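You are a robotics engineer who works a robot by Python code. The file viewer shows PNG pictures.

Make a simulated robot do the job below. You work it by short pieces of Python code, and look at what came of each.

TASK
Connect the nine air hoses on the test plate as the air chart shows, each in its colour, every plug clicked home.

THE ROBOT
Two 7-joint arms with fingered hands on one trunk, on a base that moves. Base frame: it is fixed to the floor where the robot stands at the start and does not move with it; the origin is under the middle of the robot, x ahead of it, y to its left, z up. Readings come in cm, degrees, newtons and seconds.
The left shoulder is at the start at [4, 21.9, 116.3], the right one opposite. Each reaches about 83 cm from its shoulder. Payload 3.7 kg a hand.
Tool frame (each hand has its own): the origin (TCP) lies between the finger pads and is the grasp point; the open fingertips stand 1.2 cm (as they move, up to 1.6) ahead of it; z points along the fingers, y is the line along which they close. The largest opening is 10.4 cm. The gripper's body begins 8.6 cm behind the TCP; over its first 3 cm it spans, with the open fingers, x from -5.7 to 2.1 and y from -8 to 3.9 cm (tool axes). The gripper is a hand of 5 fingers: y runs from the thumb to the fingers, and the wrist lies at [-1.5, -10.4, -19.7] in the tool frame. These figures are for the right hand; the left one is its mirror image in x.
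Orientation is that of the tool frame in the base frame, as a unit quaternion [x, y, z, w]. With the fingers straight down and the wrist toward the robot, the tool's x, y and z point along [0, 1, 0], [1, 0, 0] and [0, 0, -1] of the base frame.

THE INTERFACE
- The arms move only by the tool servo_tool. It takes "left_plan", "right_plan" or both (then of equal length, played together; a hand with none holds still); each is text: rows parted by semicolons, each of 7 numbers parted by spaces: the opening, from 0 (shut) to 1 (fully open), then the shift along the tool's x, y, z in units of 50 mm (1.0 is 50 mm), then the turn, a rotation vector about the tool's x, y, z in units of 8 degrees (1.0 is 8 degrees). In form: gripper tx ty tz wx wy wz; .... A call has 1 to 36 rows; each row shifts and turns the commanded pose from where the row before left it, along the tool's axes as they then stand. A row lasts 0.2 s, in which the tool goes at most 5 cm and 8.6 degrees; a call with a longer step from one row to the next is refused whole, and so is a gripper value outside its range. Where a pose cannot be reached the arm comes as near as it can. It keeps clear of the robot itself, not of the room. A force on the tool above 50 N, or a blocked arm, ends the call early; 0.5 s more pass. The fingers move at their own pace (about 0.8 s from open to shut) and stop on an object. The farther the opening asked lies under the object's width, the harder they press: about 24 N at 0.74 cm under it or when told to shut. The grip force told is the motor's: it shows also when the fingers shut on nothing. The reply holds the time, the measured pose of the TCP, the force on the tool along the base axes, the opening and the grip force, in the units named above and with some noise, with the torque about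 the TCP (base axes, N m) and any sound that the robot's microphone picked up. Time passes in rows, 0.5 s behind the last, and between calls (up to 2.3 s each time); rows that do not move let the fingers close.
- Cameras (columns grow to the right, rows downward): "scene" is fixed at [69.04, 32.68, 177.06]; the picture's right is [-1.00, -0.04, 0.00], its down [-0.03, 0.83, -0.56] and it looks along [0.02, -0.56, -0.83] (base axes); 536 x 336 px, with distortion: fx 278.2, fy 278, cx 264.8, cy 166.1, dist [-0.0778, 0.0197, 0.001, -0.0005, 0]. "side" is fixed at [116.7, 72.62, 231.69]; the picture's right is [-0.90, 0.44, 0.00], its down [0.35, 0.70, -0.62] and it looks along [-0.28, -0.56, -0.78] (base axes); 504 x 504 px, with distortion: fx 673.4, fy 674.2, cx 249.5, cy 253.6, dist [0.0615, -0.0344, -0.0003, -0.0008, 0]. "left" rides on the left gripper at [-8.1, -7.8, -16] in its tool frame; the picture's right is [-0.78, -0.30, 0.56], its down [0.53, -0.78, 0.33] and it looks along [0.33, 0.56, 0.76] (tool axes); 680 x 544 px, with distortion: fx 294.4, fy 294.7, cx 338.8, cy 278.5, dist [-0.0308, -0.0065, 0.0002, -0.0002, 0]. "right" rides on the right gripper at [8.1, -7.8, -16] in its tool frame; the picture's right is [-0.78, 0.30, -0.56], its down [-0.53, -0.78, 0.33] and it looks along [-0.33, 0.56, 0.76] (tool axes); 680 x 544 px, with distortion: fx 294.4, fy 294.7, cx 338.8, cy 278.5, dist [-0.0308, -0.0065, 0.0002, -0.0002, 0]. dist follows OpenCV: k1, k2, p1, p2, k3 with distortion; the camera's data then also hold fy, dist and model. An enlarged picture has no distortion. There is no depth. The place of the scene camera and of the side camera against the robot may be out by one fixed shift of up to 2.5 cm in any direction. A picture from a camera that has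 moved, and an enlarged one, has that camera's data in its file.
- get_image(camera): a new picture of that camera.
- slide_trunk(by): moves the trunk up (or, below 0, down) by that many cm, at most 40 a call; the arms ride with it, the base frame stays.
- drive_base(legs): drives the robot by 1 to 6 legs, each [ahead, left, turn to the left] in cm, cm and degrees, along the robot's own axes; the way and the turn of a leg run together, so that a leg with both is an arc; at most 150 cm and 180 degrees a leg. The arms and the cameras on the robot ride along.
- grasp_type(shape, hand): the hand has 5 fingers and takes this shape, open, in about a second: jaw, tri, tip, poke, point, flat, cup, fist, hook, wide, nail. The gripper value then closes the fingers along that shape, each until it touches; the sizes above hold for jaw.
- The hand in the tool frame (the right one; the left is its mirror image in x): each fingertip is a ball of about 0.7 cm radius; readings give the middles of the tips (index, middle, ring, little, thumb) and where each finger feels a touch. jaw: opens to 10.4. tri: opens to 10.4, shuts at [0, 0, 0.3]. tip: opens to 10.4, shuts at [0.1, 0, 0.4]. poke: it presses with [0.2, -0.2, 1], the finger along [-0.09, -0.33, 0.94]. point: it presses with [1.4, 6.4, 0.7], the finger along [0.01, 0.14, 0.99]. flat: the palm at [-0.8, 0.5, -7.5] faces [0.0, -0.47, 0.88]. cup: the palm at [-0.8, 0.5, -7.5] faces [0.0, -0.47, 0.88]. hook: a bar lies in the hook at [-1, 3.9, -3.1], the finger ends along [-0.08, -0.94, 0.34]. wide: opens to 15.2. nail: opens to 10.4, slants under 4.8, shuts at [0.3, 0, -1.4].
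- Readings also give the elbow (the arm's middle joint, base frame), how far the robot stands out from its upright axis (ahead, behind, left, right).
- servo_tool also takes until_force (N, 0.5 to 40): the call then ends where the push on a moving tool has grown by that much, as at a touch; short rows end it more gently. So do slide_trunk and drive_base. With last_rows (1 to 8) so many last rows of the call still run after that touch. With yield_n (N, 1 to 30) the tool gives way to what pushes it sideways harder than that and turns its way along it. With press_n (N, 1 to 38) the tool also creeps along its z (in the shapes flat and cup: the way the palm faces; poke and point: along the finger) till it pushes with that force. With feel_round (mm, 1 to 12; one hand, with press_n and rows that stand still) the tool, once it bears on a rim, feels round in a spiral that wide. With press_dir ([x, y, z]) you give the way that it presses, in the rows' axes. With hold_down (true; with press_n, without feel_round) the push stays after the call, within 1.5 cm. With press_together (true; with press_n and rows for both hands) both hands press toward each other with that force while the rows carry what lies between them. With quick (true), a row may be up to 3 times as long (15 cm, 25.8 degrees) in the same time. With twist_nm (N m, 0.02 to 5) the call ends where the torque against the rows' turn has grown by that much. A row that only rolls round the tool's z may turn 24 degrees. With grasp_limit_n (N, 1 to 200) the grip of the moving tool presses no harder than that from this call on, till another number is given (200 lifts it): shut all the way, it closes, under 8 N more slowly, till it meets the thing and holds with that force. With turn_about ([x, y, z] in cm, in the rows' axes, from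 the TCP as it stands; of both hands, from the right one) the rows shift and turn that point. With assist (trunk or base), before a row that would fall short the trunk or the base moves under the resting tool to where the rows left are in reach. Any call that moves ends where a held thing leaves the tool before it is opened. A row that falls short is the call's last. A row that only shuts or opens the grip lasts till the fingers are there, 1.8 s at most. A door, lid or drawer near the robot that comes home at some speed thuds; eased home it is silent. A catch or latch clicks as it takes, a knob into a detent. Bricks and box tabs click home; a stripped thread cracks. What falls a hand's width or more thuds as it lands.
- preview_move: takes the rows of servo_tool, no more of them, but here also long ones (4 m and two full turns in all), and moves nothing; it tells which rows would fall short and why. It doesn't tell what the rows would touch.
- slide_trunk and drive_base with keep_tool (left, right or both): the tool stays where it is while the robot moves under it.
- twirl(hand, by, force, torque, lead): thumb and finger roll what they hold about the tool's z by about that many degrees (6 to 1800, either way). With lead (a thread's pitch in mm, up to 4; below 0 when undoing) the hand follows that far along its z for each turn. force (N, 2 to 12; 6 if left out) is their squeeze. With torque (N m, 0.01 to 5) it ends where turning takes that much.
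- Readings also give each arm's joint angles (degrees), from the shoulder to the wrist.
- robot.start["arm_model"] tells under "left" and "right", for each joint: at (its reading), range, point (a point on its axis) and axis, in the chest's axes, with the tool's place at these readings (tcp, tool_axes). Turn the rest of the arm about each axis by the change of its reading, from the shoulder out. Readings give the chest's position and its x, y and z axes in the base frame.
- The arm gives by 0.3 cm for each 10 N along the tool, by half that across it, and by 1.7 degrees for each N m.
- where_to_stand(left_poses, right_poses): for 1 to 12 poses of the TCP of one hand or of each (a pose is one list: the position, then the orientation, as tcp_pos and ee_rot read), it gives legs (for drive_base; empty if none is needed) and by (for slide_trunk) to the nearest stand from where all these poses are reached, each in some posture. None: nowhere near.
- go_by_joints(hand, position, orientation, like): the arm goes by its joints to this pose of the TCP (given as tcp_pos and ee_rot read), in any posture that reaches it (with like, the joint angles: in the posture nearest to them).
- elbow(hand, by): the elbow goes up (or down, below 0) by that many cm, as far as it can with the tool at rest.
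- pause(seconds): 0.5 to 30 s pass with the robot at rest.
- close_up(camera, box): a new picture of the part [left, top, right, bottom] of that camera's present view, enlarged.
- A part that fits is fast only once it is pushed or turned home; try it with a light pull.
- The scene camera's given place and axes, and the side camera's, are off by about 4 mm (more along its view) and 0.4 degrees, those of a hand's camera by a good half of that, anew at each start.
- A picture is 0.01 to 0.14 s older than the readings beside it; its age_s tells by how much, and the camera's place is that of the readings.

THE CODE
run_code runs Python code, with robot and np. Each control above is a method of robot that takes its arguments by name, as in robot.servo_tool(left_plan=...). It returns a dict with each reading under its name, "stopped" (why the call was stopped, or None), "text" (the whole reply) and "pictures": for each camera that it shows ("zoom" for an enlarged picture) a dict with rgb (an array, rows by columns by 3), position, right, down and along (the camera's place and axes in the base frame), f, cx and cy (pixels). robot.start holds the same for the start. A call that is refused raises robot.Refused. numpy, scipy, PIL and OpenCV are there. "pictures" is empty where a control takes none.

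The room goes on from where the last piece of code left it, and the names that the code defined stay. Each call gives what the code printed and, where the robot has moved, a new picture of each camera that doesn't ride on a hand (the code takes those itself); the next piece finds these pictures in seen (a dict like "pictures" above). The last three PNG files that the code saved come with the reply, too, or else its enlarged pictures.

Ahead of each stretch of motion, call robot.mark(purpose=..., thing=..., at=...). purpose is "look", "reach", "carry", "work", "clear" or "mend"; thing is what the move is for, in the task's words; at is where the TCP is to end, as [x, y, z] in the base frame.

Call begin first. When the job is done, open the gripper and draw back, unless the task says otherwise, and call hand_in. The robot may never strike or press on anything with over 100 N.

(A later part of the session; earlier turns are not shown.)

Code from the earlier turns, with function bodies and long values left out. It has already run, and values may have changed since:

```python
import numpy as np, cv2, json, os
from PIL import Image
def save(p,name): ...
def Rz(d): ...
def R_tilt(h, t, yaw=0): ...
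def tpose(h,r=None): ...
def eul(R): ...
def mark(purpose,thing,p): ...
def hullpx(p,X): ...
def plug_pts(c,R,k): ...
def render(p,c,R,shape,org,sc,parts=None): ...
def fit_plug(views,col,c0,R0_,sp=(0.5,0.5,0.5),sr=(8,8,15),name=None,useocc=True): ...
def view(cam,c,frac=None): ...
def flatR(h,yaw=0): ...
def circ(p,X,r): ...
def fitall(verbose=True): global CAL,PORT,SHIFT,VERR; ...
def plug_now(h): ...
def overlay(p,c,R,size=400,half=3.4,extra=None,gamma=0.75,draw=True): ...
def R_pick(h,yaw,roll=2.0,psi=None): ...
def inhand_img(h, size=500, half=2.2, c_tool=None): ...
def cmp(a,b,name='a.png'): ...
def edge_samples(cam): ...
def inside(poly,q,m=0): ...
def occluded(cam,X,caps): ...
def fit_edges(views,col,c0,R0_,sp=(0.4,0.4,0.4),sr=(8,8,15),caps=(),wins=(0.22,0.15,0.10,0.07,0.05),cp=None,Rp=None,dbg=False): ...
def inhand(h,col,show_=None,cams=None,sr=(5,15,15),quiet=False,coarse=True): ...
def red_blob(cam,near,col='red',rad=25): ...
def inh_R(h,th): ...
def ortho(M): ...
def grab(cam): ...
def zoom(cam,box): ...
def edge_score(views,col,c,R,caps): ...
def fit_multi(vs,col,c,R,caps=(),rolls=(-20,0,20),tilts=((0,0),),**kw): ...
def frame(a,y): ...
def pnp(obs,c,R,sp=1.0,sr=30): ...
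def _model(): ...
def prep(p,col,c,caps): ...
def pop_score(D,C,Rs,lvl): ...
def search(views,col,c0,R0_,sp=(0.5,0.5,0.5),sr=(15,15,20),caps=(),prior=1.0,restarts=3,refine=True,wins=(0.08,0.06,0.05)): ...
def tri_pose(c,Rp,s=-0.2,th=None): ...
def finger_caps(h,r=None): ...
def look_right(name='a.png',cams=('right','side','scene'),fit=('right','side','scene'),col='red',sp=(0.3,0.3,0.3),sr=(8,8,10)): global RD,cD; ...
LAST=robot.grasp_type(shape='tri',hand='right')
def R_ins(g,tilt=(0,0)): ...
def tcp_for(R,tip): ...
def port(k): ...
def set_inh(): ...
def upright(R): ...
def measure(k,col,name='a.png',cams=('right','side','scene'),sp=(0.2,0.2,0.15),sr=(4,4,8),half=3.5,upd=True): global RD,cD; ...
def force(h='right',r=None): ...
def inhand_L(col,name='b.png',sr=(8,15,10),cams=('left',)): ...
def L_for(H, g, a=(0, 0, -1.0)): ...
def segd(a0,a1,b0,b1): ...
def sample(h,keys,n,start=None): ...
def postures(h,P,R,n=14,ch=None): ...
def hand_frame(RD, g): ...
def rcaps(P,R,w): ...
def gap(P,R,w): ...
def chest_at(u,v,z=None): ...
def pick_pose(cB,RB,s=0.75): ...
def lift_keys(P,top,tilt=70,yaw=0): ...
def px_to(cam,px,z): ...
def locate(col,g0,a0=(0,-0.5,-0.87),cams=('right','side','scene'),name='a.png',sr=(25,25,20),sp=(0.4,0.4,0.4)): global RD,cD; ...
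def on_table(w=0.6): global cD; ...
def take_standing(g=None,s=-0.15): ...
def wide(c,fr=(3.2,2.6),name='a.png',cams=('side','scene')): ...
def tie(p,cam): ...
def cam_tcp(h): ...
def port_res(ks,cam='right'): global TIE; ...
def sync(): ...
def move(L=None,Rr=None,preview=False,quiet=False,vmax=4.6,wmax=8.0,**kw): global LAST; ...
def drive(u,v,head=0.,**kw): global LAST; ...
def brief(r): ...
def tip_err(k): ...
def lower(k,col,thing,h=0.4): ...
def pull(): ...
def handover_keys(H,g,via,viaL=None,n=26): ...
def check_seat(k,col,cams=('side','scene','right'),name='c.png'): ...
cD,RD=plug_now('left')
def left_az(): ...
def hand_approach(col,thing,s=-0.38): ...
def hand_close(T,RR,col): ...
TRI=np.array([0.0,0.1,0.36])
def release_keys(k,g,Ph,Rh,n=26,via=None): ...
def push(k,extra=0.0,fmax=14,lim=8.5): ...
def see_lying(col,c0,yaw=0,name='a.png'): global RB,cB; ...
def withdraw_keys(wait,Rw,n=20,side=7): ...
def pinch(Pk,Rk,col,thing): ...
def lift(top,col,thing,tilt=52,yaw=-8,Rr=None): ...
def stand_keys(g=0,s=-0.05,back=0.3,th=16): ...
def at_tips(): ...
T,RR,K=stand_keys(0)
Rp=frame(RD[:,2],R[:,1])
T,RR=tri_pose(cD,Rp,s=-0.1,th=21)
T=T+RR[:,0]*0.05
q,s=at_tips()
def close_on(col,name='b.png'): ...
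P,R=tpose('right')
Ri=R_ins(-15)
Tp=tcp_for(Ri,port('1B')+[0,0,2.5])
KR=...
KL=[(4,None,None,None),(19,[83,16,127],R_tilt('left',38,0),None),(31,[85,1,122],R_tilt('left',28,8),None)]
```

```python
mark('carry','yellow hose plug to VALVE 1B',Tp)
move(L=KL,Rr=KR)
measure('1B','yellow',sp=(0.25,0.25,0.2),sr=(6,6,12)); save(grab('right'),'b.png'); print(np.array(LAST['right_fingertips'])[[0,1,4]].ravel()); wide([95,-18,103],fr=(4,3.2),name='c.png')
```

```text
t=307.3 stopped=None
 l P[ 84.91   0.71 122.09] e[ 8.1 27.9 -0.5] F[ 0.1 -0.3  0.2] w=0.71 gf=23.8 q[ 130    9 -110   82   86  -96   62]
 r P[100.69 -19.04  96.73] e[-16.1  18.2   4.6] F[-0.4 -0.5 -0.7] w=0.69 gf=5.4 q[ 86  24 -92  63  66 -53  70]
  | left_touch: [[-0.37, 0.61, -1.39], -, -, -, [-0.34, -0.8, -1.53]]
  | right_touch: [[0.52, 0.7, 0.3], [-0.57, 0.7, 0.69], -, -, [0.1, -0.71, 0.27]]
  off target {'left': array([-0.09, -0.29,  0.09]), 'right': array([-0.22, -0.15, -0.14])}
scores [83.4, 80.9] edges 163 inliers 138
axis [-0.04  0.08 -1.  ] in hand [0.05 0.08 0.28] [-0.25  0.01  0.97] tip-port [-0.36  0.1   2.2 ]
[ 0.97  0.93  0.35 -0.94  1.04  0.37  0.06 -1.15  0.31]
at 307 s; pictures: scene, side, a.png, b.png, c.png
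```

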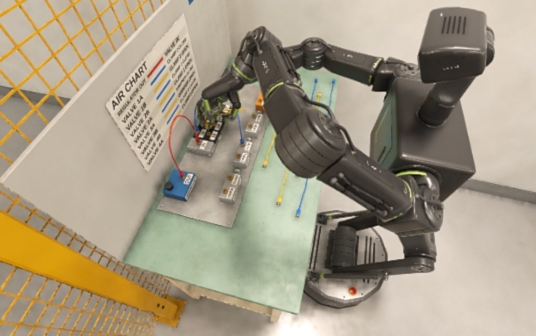

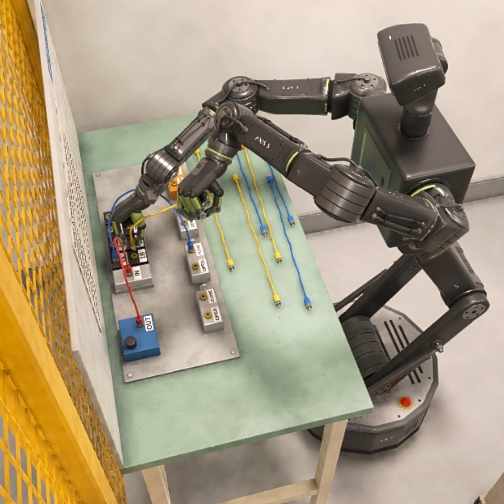

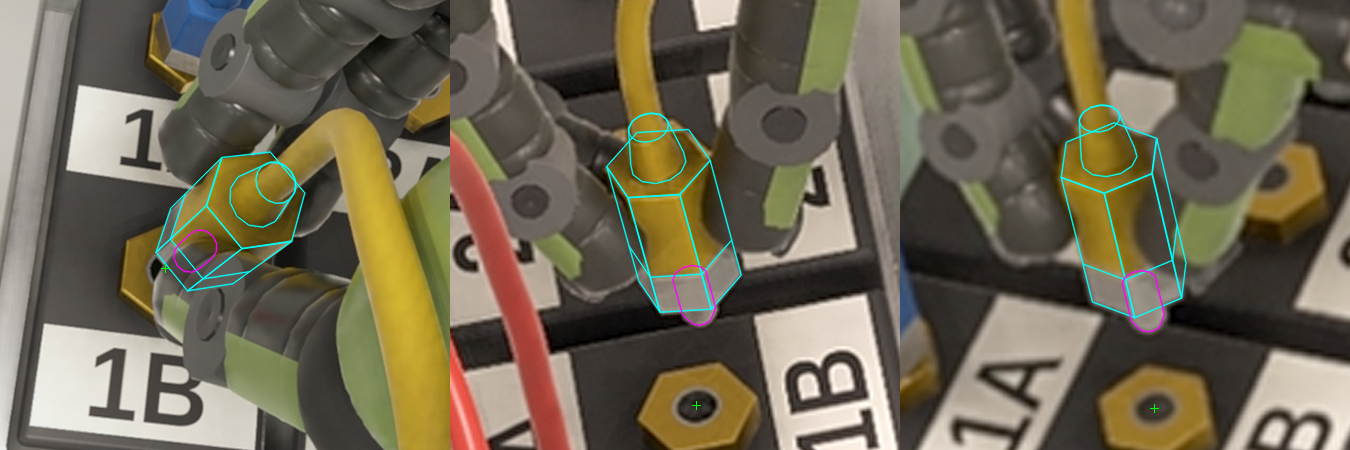

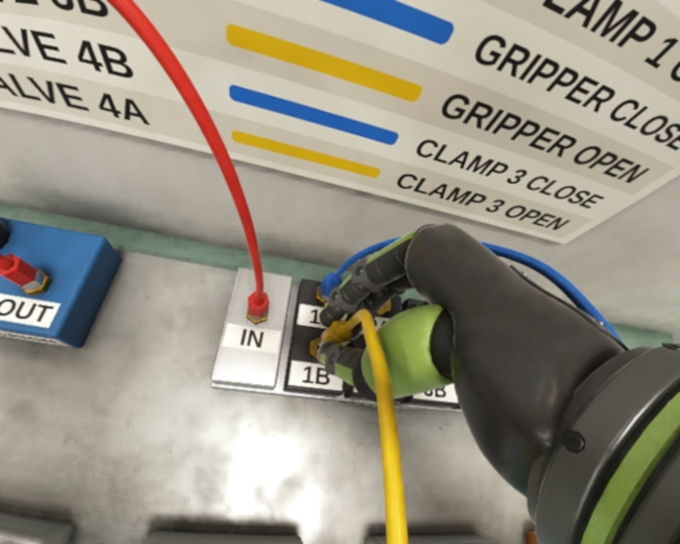

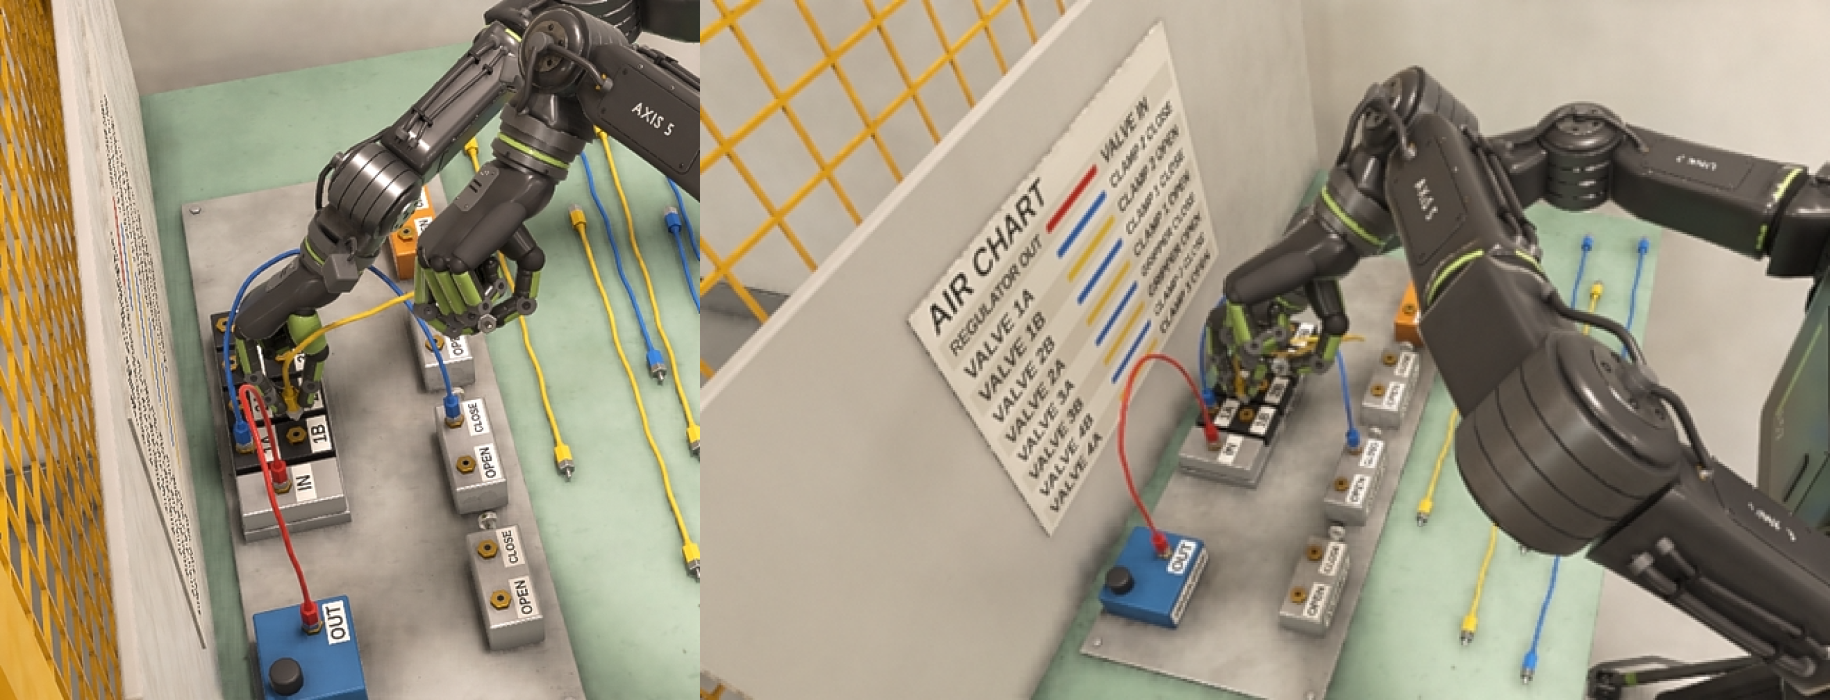

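```python
def insert(k,col,thing,lim=8.5):
    sync(); measure(k,col,name=None,sp=(0.15,0.15,0.15),sr=(4,4,8))
    e=lower(k,col,thing,h=0.45)
    if np.hypot(*e[:2])<0.25:
        if push(k,lim=lim): pull()
        measure(k,col,name='b.png',upd=False,sp=(0.2,0.2,0.4))
insert('1B','yellow','yellow hose plug into VALVE 1B')
```

```text
scores [82.7, 81.8] edges 167 inliers 148
axis [-0.05  0.09 -0.99] in hand [0.04 0.09 0.27] [-0.24  0.01  0.97] tip-port [-0.36  0.12  2.21]
scores [71.8, 71.8] edges 170 inliers 144
axis [-0.03 -0.   -1.  ] in hand [0.06 0.05 0.26] [-0.24 -0.02  0.97] tip-port [0.11 0.13 0.52]
t=311.6 stopped=None
 l P[ 84.9    0.73 122.07] e[ 8.1 27.9 -0.5] F[0.1 0.6 0.1] w=0.71 gf=23.7 q[ 130    9 -110   82   86  -96   61]
 r P[101.1  -18.79  93.5 ] e[-14.9  13.8   0.1] F[ 1.9 -0.2  8. ] w=0.77 gf=8.8 q[ 83  22 -95  63  57 -52  74]
  | left_touch: [[-0.42, 0.66, -1.46], -, -, -, [-0.28, -0.87, -1.5]]
  | right_touch: [[0.54, 0.67, 0.25], [-0.38, 0.73, 0.64], -, -, [0.11, -0.55, 0.33]]
  | heard: snap
  off target {'right': array([0.18, 0.11, 0.78])}
[ 0.97  0.93  0.35 -0.74  1.11  0.41 -0.07 -1.1   0.2 ]
pull [ 1.6   0.01 -2.65] moved [-0.3  -0.02  0.19] w 0.43 []
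scores [63.1, 62.8] edges 153 inliers 136
axis [ 0.02 -0.01 -1.  ] in hand [0.05 0.18 0.31] [-0.24  0.03  0.97] tip-port [ 0.02  0.04 -0.88]
at 313 s; pictures: scene, side, a.png, b.png
```

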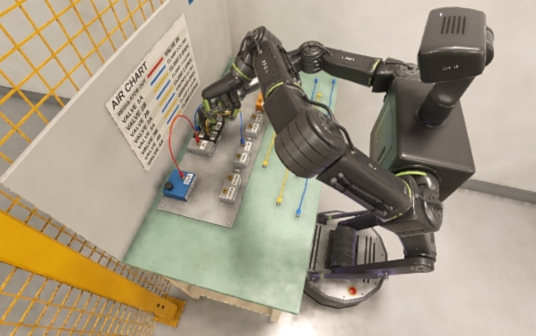

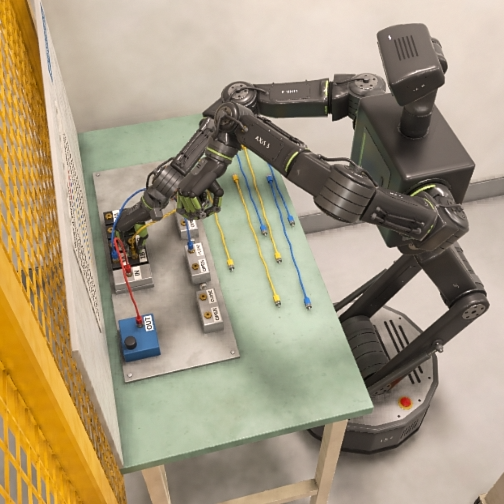

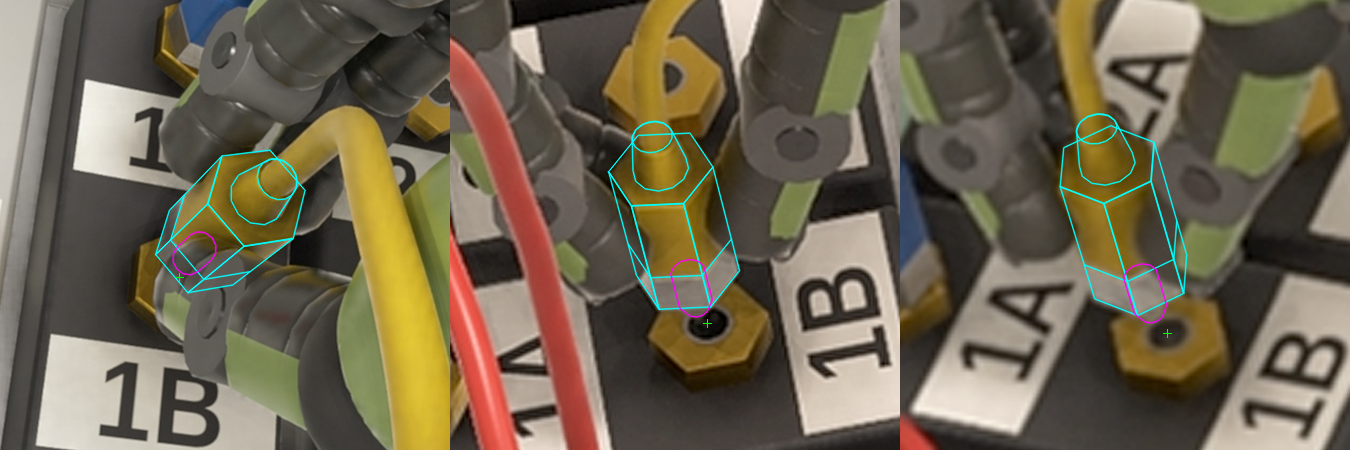

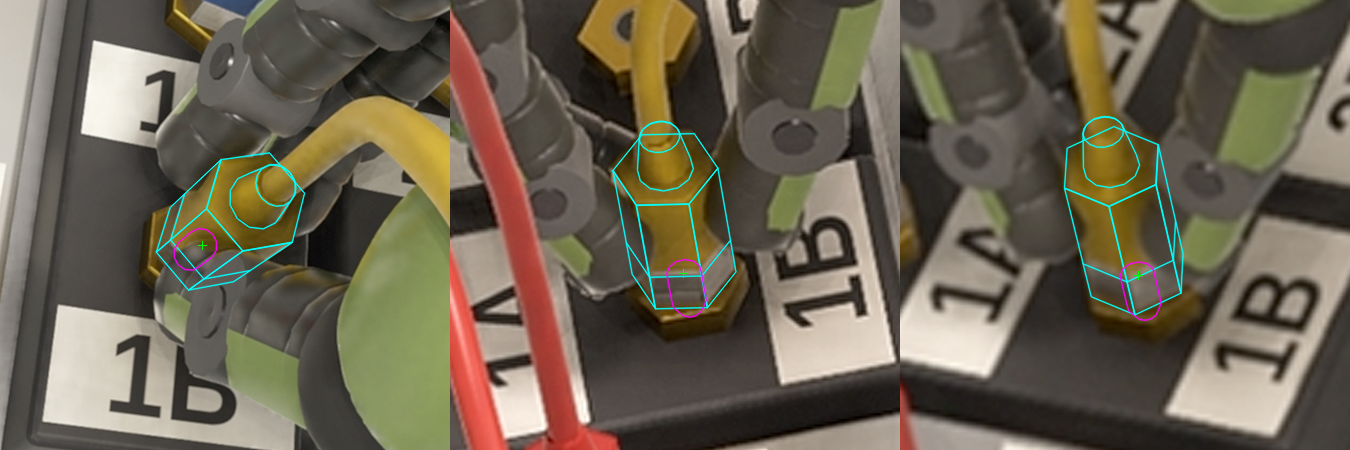

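```python
inhand_L('yellow',name=None)
def handover_keys(H,g,rv,lv=None,n=30,l0=6):
    # rv: via keys of the right hand after it has opened
    H=np.array(H,float); PL,RL=L_for(H,g); Rp=frame([0,0,-1.],Rz(g+3)@[1,0,0]); T,RR=tri_pose(H,Rp,s=-0.3)
    xr=Rz(g)@[0,1,0]; pre=T-xr*5.5+[0,0,3.5]
    P,R=tpose('right'); x0=R[:,0].copy(); x0[2]=0; x0/=np.linalg.norm(x0)
    KR=[(2,P+[0,0,-0.25],R,0.24),(3,P+[0,0,-0.25],R,0.24),(6,P-x0*2.0+[-0.3,0,2.2],R,None)]+rv+[(n,pre,RR,0.25)]
    P,R=tpose('left'); KL=[(l0,P,R,None)]+(lv or [])+[(n+2,PL,RL,None)]
    return KL,KR,PL
P,R=tpose('right')
KL,KR,PL=handover_keys((81.5,-12.5,110),-57,[(11,[99.5,-23,106],R,None),(17,[96,-24,118],R_tilt('right',-14,-22),None),(24,[82,-23,118],R_tilt('right',-12,-42),None)],n=31,l0=8)
move(L=KL,Rr=KR,preview=True)
```

```text
scores [39.4, 39.3] edges 88 inliers 87
left in hand [-1.06  0.15 -1.11] theta 92.1 swivel 2.8 axis [-0.07  0.86  0.5 ]
33 rows: every row is in reach
at 313 s; pictures: scene, side, 1309_zoom.png
```

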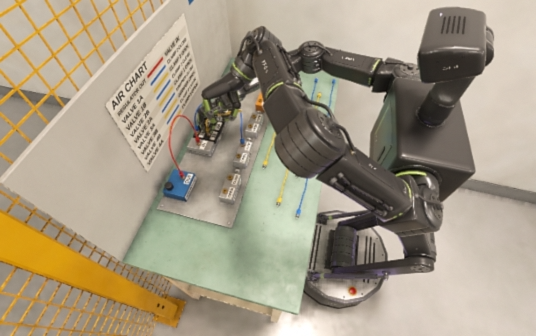

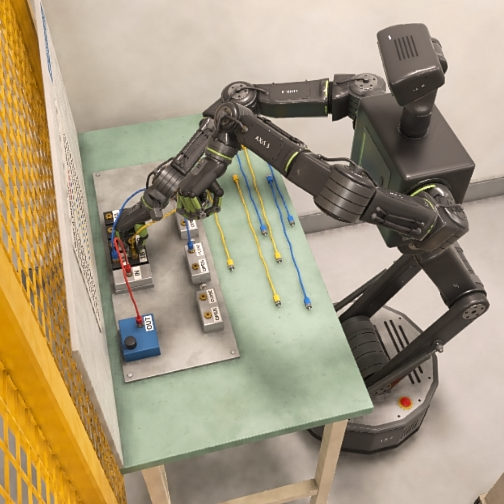

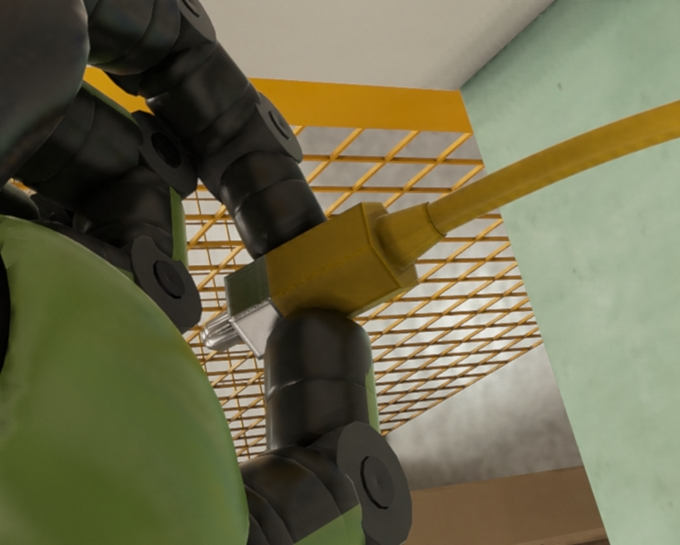

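```python
P,R=tpose('right'); x0=R[:,0].copy(); x0[2]=0; x0/=np.linalg.norm(x0)
mark('clear','yellow hose plug in VALVE 1B',[99.5,-23,107])
move(Rr=[(2,P+[0,0,-0.25],R,0.24),(3,P+[0,0,-0.25],R,0.24),(6,P-x0*2.0+[-0.3,0,2.2],R,None),(13,[99.3,-23,107],R,None)])
wide([97,-20,103],fr=(4.5,3.6),name='a.png'); save(grab('right'),'b.png')
```

```text
t=316.6 stopped=None
 l P[ 84.88   0.64 122.16] e[ 8.  27.9 -0.4] F[-1.   0.4  0.2] w=0.70 gf=24.0 q[ 130    9 -110   82   86  -96   61]
 r P[ 99.43 -22.97 106.97] e[-15.1  13.7   0.5] F[ 0.2  0.4 -0.2] w=2.62 gf=0.1 q[ 96  30 -91  72  68 -64  67]
  | left_touch: [[-0.41, 0.58, -1.38], -, -, -, [-0.26, -0.83, -1.59]]
  | heard: pop
  off target {'right': array([ 0.13,  0.03, -0.03])}
at 317 s; pictures: scene, side, a.png, b.png
```

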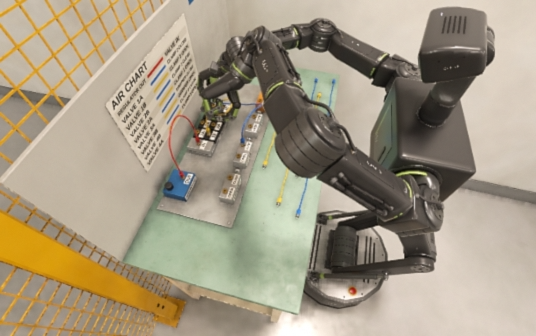

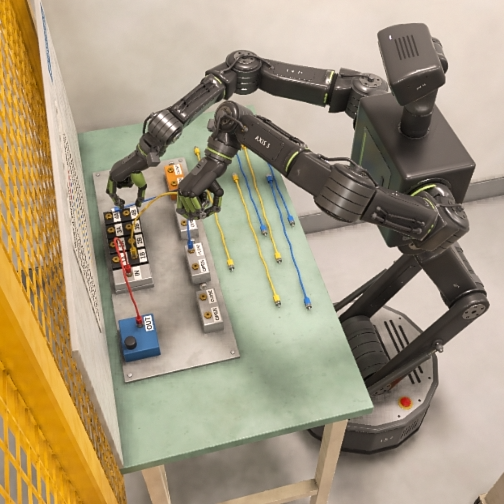

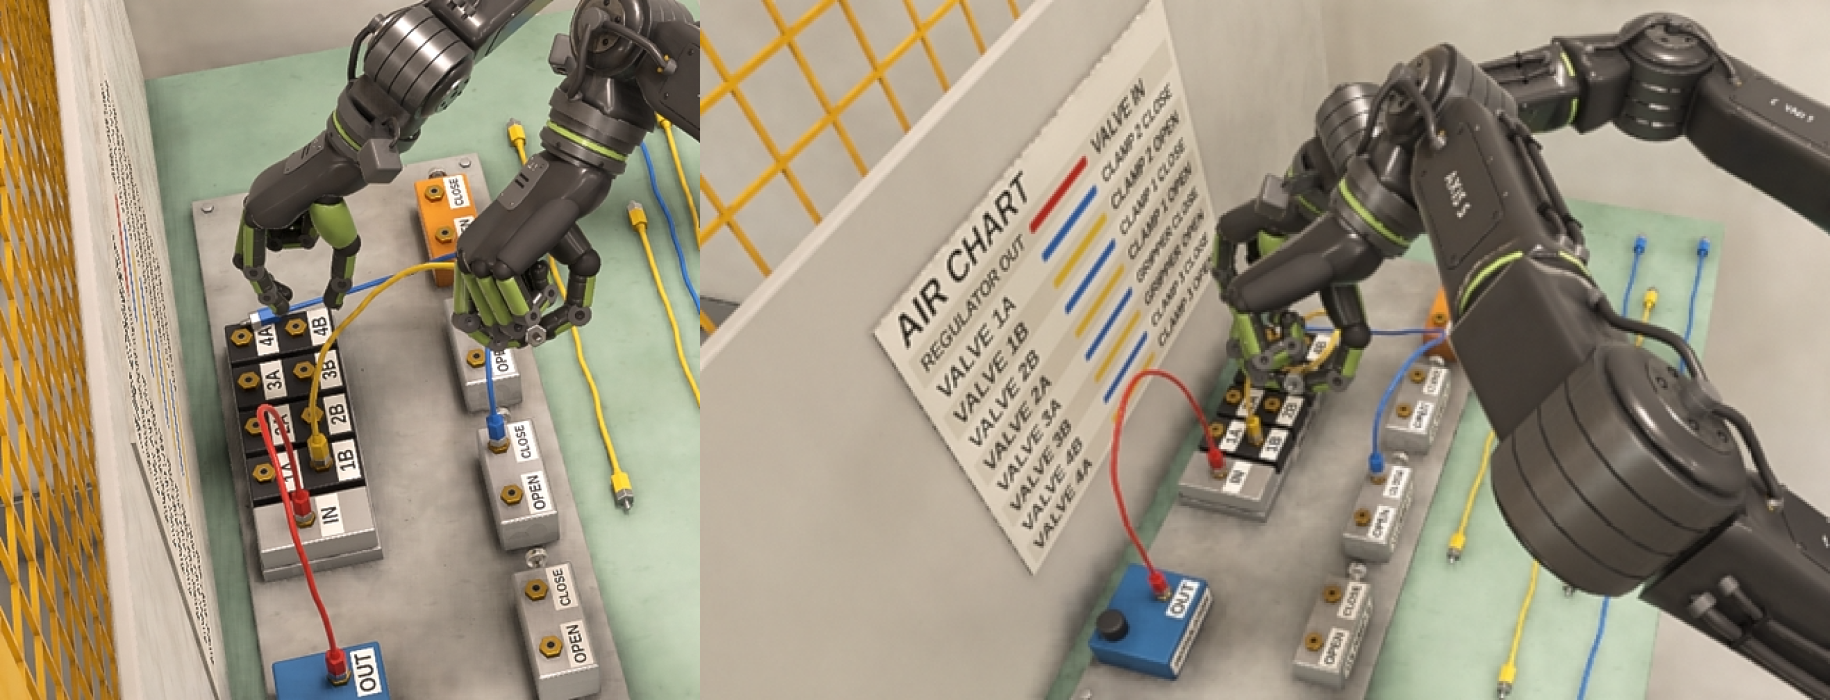

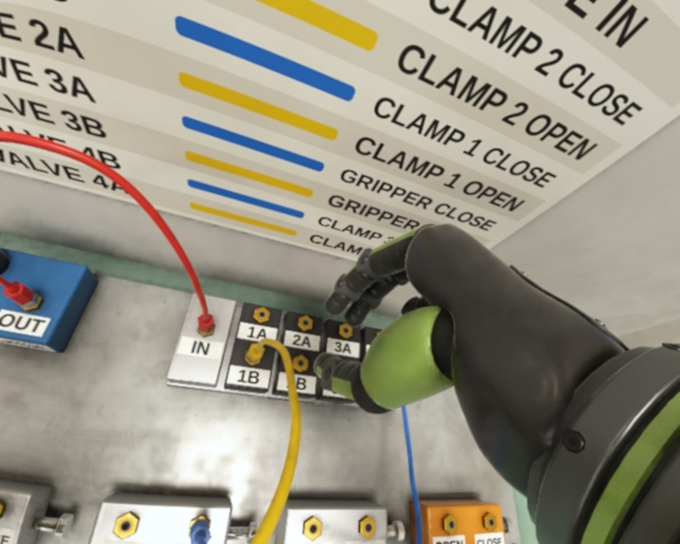

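```python
sync()
ims=[]
for cam,fr in(('side',9),('scene',7),('left',3)):
    z=view(cam,np.array([100,-37,92.]),frac=fr)
    if z is not None:
        im=np.asarray(z['rgb']).astype(np.uint8); s=640/im.shape[0]; ims.append(cv2.resize(im,None,fx=s,fy=s,interpolation=cv2.INTER_AREA)[:640])
Image.fromarray(np.hstack(ims)).save('a.png'); save(grab('left'),'b.png')
check_seat('1B','yellow',name='c.png',cams=('side','right'));
```

```text
scores [93.9, 93.8] edges 151 inliers 140
1B tip-port [-0.   -0.05 -0.99]
at 317 s; pictures: b.png, c.png
```

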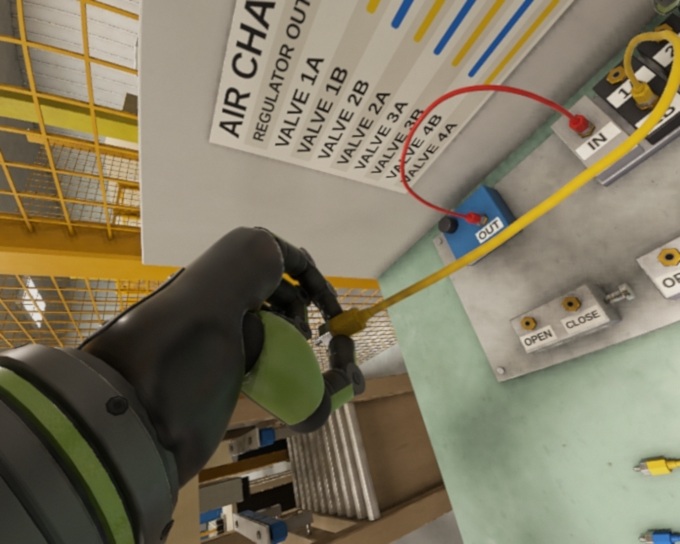

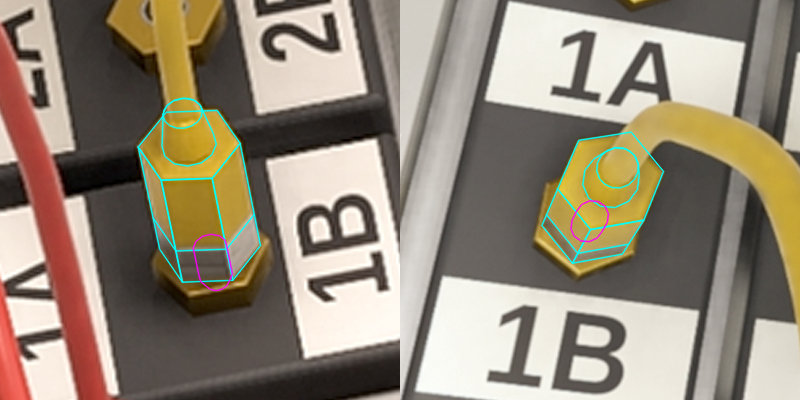

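View a.png

```text
The path a.png is not an absolute path, it should start with `/`. Maybe you meant /a.png?
```

```python
wide([100,-37,92.],fr=(9,7),name='d.png')
wide([92,-30,98.],fr=(4.2,3.4),name='e.png')
```

```text
at 317 s; pictures: d.png, e.png
```

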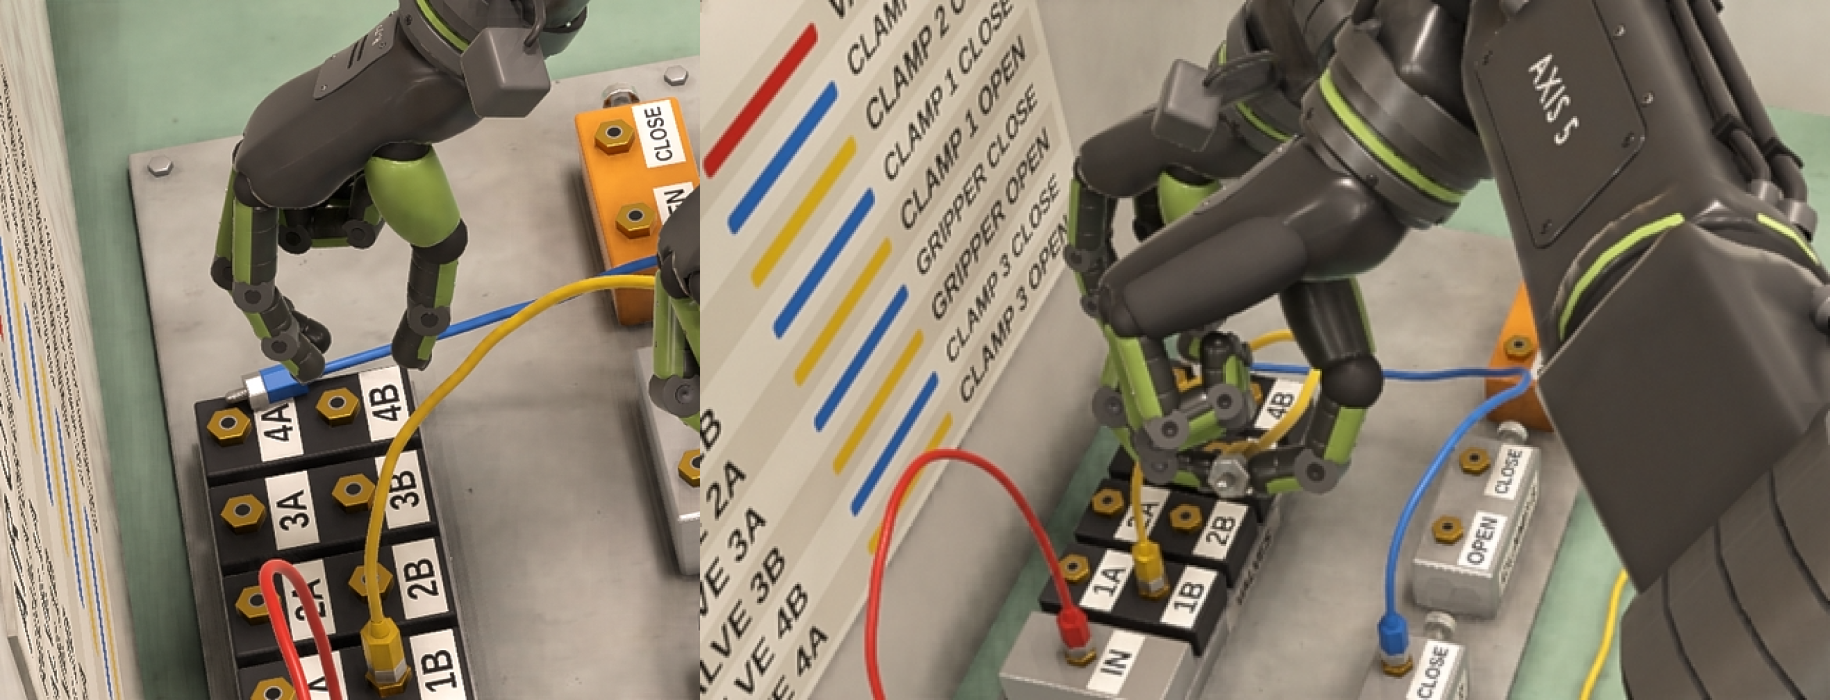

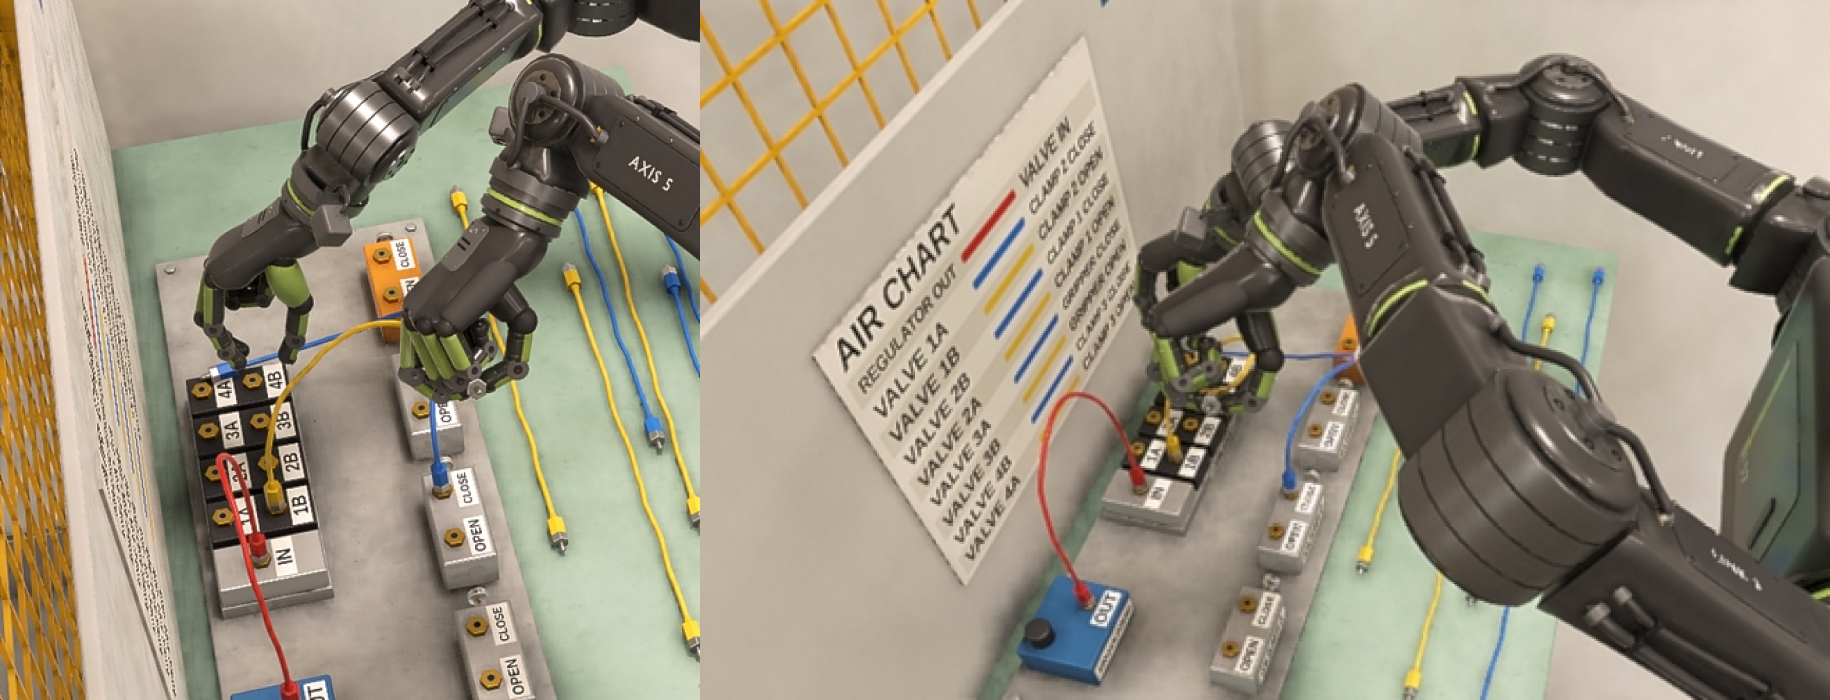

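```python
H=np.array([81.5,-12.5,110]); g=-57
PL,RL=L_for(H,g); Rp=frame([0,0,-1.],Rz(g+3)@[1,0,0]); T,RR=tri_pose(H,Rp,s=-0.3); pre=T-Rz(g)@[0,1,0]*5.5+[0,0,3.5]
KR=[(6,[96,-27,112],R_tilt('right',-14,-20),None),(14,[83,-25,116],R_tilt('right',-12,-38),None),(22,pre,RR,0.25)]
KL=[(24,PL,RL,None)]
if move(L=KL,Rr=KR,preview=True):
    mark('carry','yellow hose, other plug, to the right hand',PL)
    move(L=KL,Rr=KR)
    cD,RD=plug_now('left')
    look_right(name='a.png',cams=('left','right','side','scene'),fit=('left','right','side','scene'),col='yellow',sp=(0.2,0.2,0.2),sr=(15,15,15))
    save(grab('right'),'b.png'); wide([95,-30,96.],fr=(5,4),name='e.png')
```

```text
24 rows: every row is in reach
t=322.8 stopped=None
 l P[ 82.22 -13.48 108.67] e[157.6 -86.5 124.5] F[ 0.2 -0.1 -0.3] w=0.69 gf=23.8 q[ 50  26 -78 120 -30 -67 172]
 r P[ 76.64 -15.61 114.27] e[-53.9  11.   -0.2] F[-0.3 -0.2 -0.4] w=2.71 gf=0.0 q[ 124   20 -103  111   88 -102  143]
  | left_touch: [[-0.41, 0.6, -1.5], -, -, -, [-0.26, -0.74, -1.59]]
  off target {'left': array([ 0.26,  0.09, -0.33]), 'right': array([-0.13, -0.15,  0.11])}
scores [114.1, 113.3] edges 294 inliers 214
plug [ 81.32 -12.51 109.76] [-0.02 -0.01 -1.  ] in hand [4.64 0.23 5.5 ] [-0.22 -0.01  0.98] tips in plug frame [array([-0.15, -5.07, -4.16]), array([ 0.19, -6.74, -3.77]), array([ 3.83, -4.8 , -3.98])]
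at 323 s; pictures: scene, side, a.png, b.png, e.png
```

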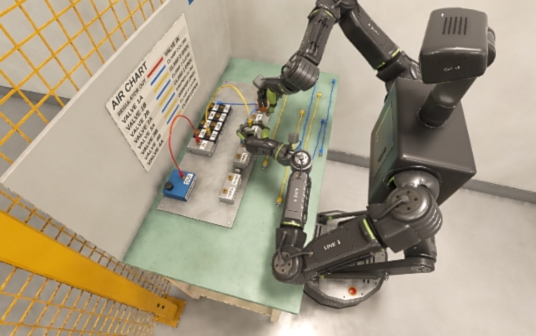

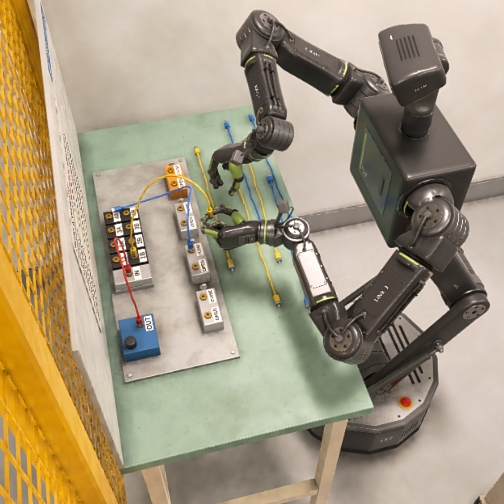

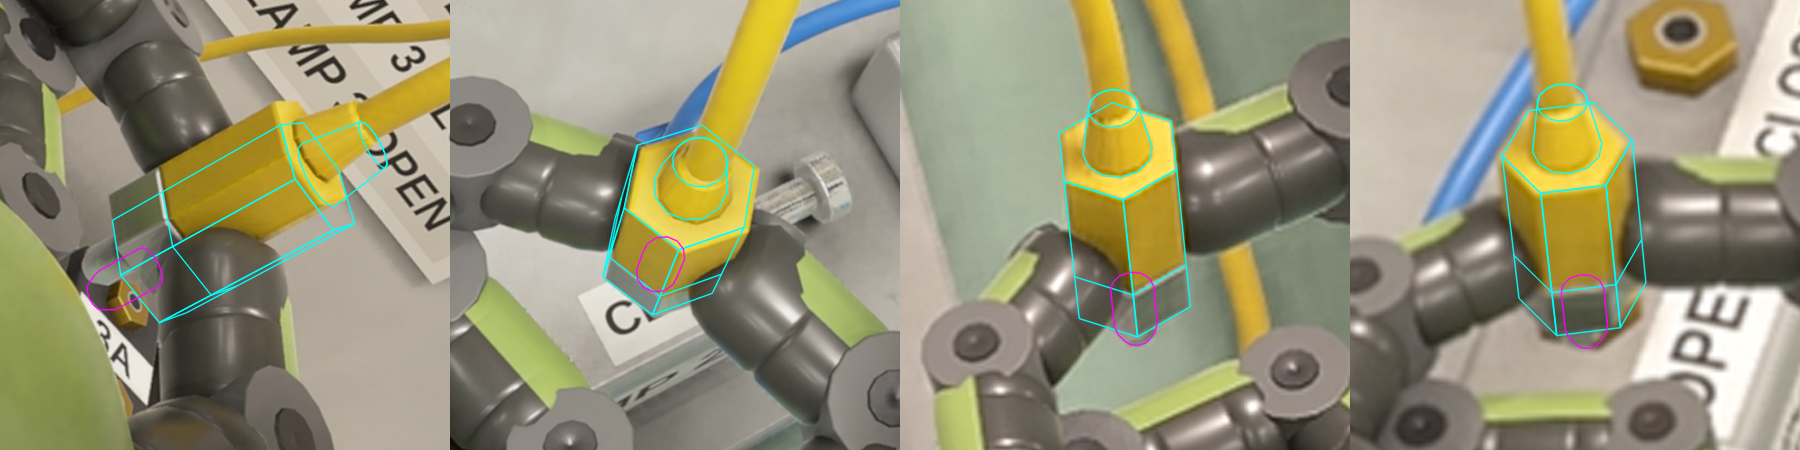

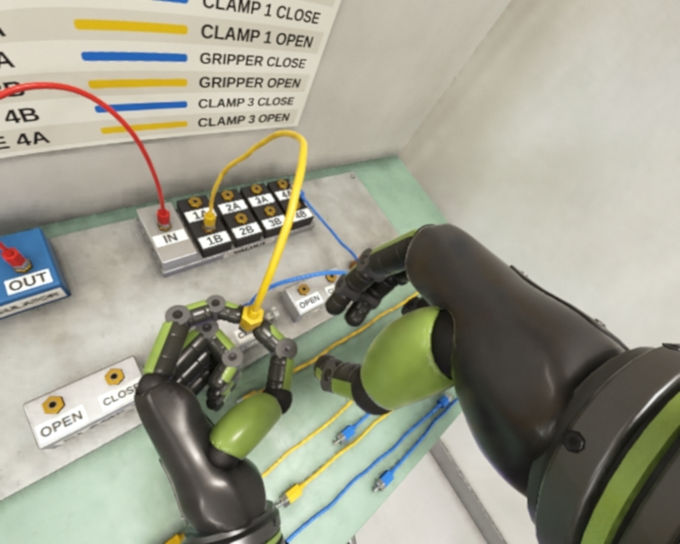

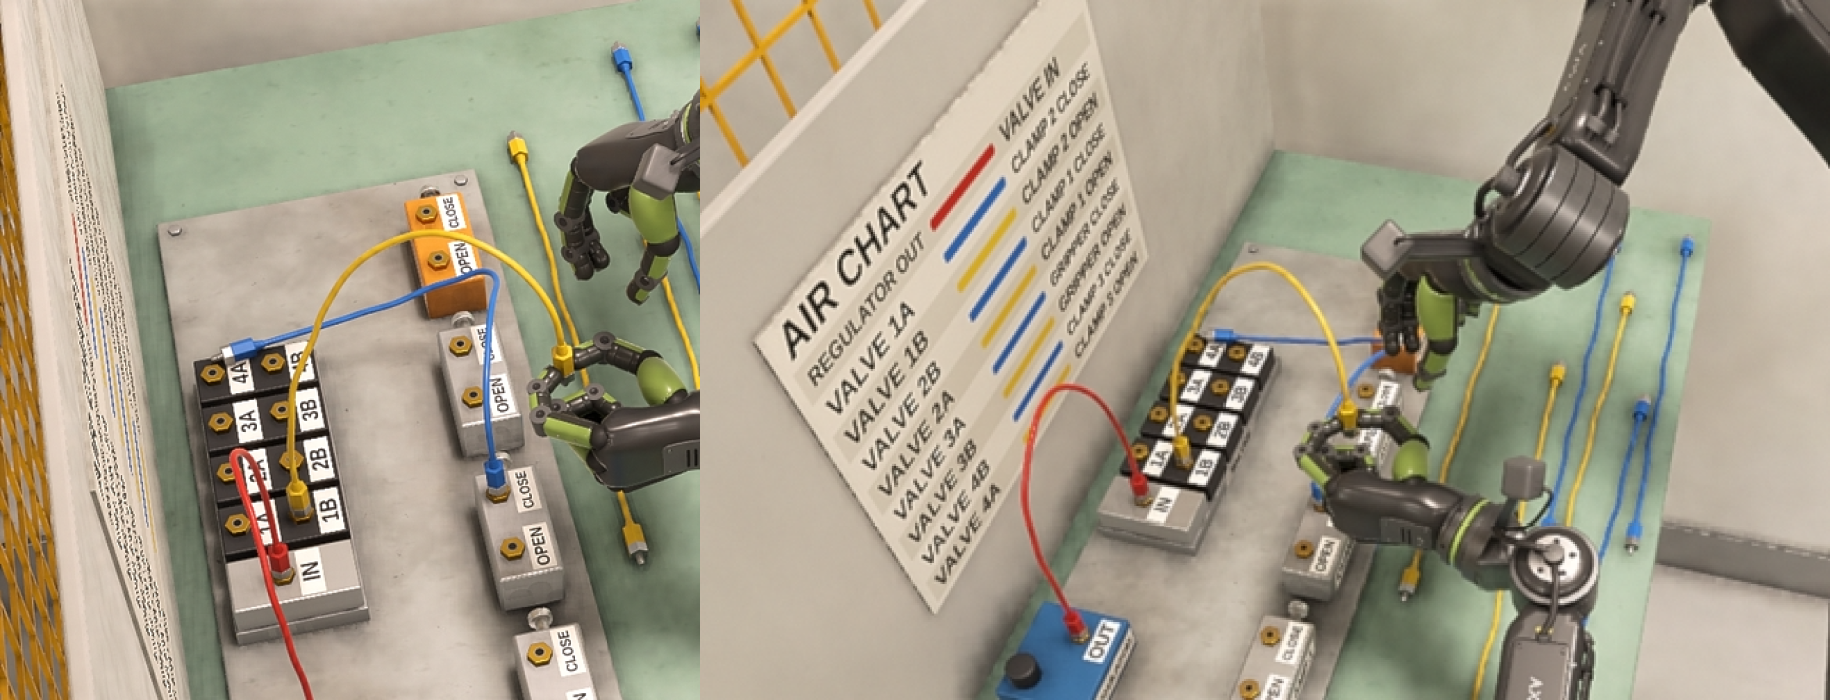

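```python
sync()
def fit_free(col,c0,a0,cams=('right','side','scene'),name='c.png',sp=(0.4,0.4,0.5),sr=(12,12,25)):
    c0=np.array(c0,float); vs=[v for v in(view(k,c0) for k in cams) if v is not None]
    c,R=search(vs,col,c0,frame(a0,[0,1,0.01]),sp=sp,sr=sr,restarts=3); print(c,R[:,2])
    Image.fromarray(np.hstack([overlay(v,c,R,450,4) for v in vs])).save(name); return c,R
cL,RLo=fit_free('blue',px_to('side',(117,211),91.7),(1,0.05,-0.05))
def hand_approach(col,thing,s=-0.28,th=13):
    g=left_az(); Rp=frame(RD[:,2],Rz(g)@[1,0,0]); T,RR=tri_pose(cD,Rp,s=s,th=th); up=-RD[:,2]
    print('g',g,'gap',gap(T,RR,1.4).ravel())
    mark('reach',thing,T)
    move(Rr=[(5,T+up*2.8-RR[:,0]*1.6,RR,0.25),(8,T+up*1.5-RR[:,0]*0.1,RR,0.24),(12,T+up*0.1,RR,0.21),(13,T+up*0.1,RR,0.21)],quiet=True)
    look_right(name='a.png',cams=('right','side','scene'),fit=('right','side','scene'),col=col,sp=(0.2,0.2,0.2),sr=(6,6,10)); return at_tips()
look_right(name=None,cams=('right','side','scene'),fit=('right','side','scene'),col='yellow',sp=(0.2,0.2,0.2),sr=(6,6,10))
q,s=hand_approach('yellow','yellow hose plug in the left hand')
```

```text
scores [106.9, 106.8, 106.6] edges 265 inliers 209
[103.09 -36.26  91.61] [ 0.99  0.12 -0.03]
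scores [114.8, 114.8] edges 244 inliers 190
plug [ 81.3  -12.57 109.67] [-0.03 -0.02 -1.  ] in hand [4.58 0.27 5.57] [-0.23 -0.01  0.97] tips in plug frame [array([-0.15, -5.05, -4.19]), array([ 0.18, -6.72, -3.79]), array([ 3.83, -4.8 , -4.01])]
g -63.68874506059937 gap [0.31 0.99 1.09 0.18 0.4  0.32]
scores [50.6, 49.6] edges 152 inliers 120
plug [ 81.26 -12.56 109.72] [-0.04 -0.01 -1.  ] in hand [-0.21  0.1   0.78] [-0.23 -0.01  0.97] tips in plug frame [array([-1.91,  0.29, -0.61]), array([-1.27, -1.36, -0.2 ]), array([ 1.81,  0.78, -0.5 ])]
at tips [-0.11  0.1 ] s -0.43 axis [-0.23 -0.01  0.97]
at 326 s; pictures: scene, side, c.png, a.png
```

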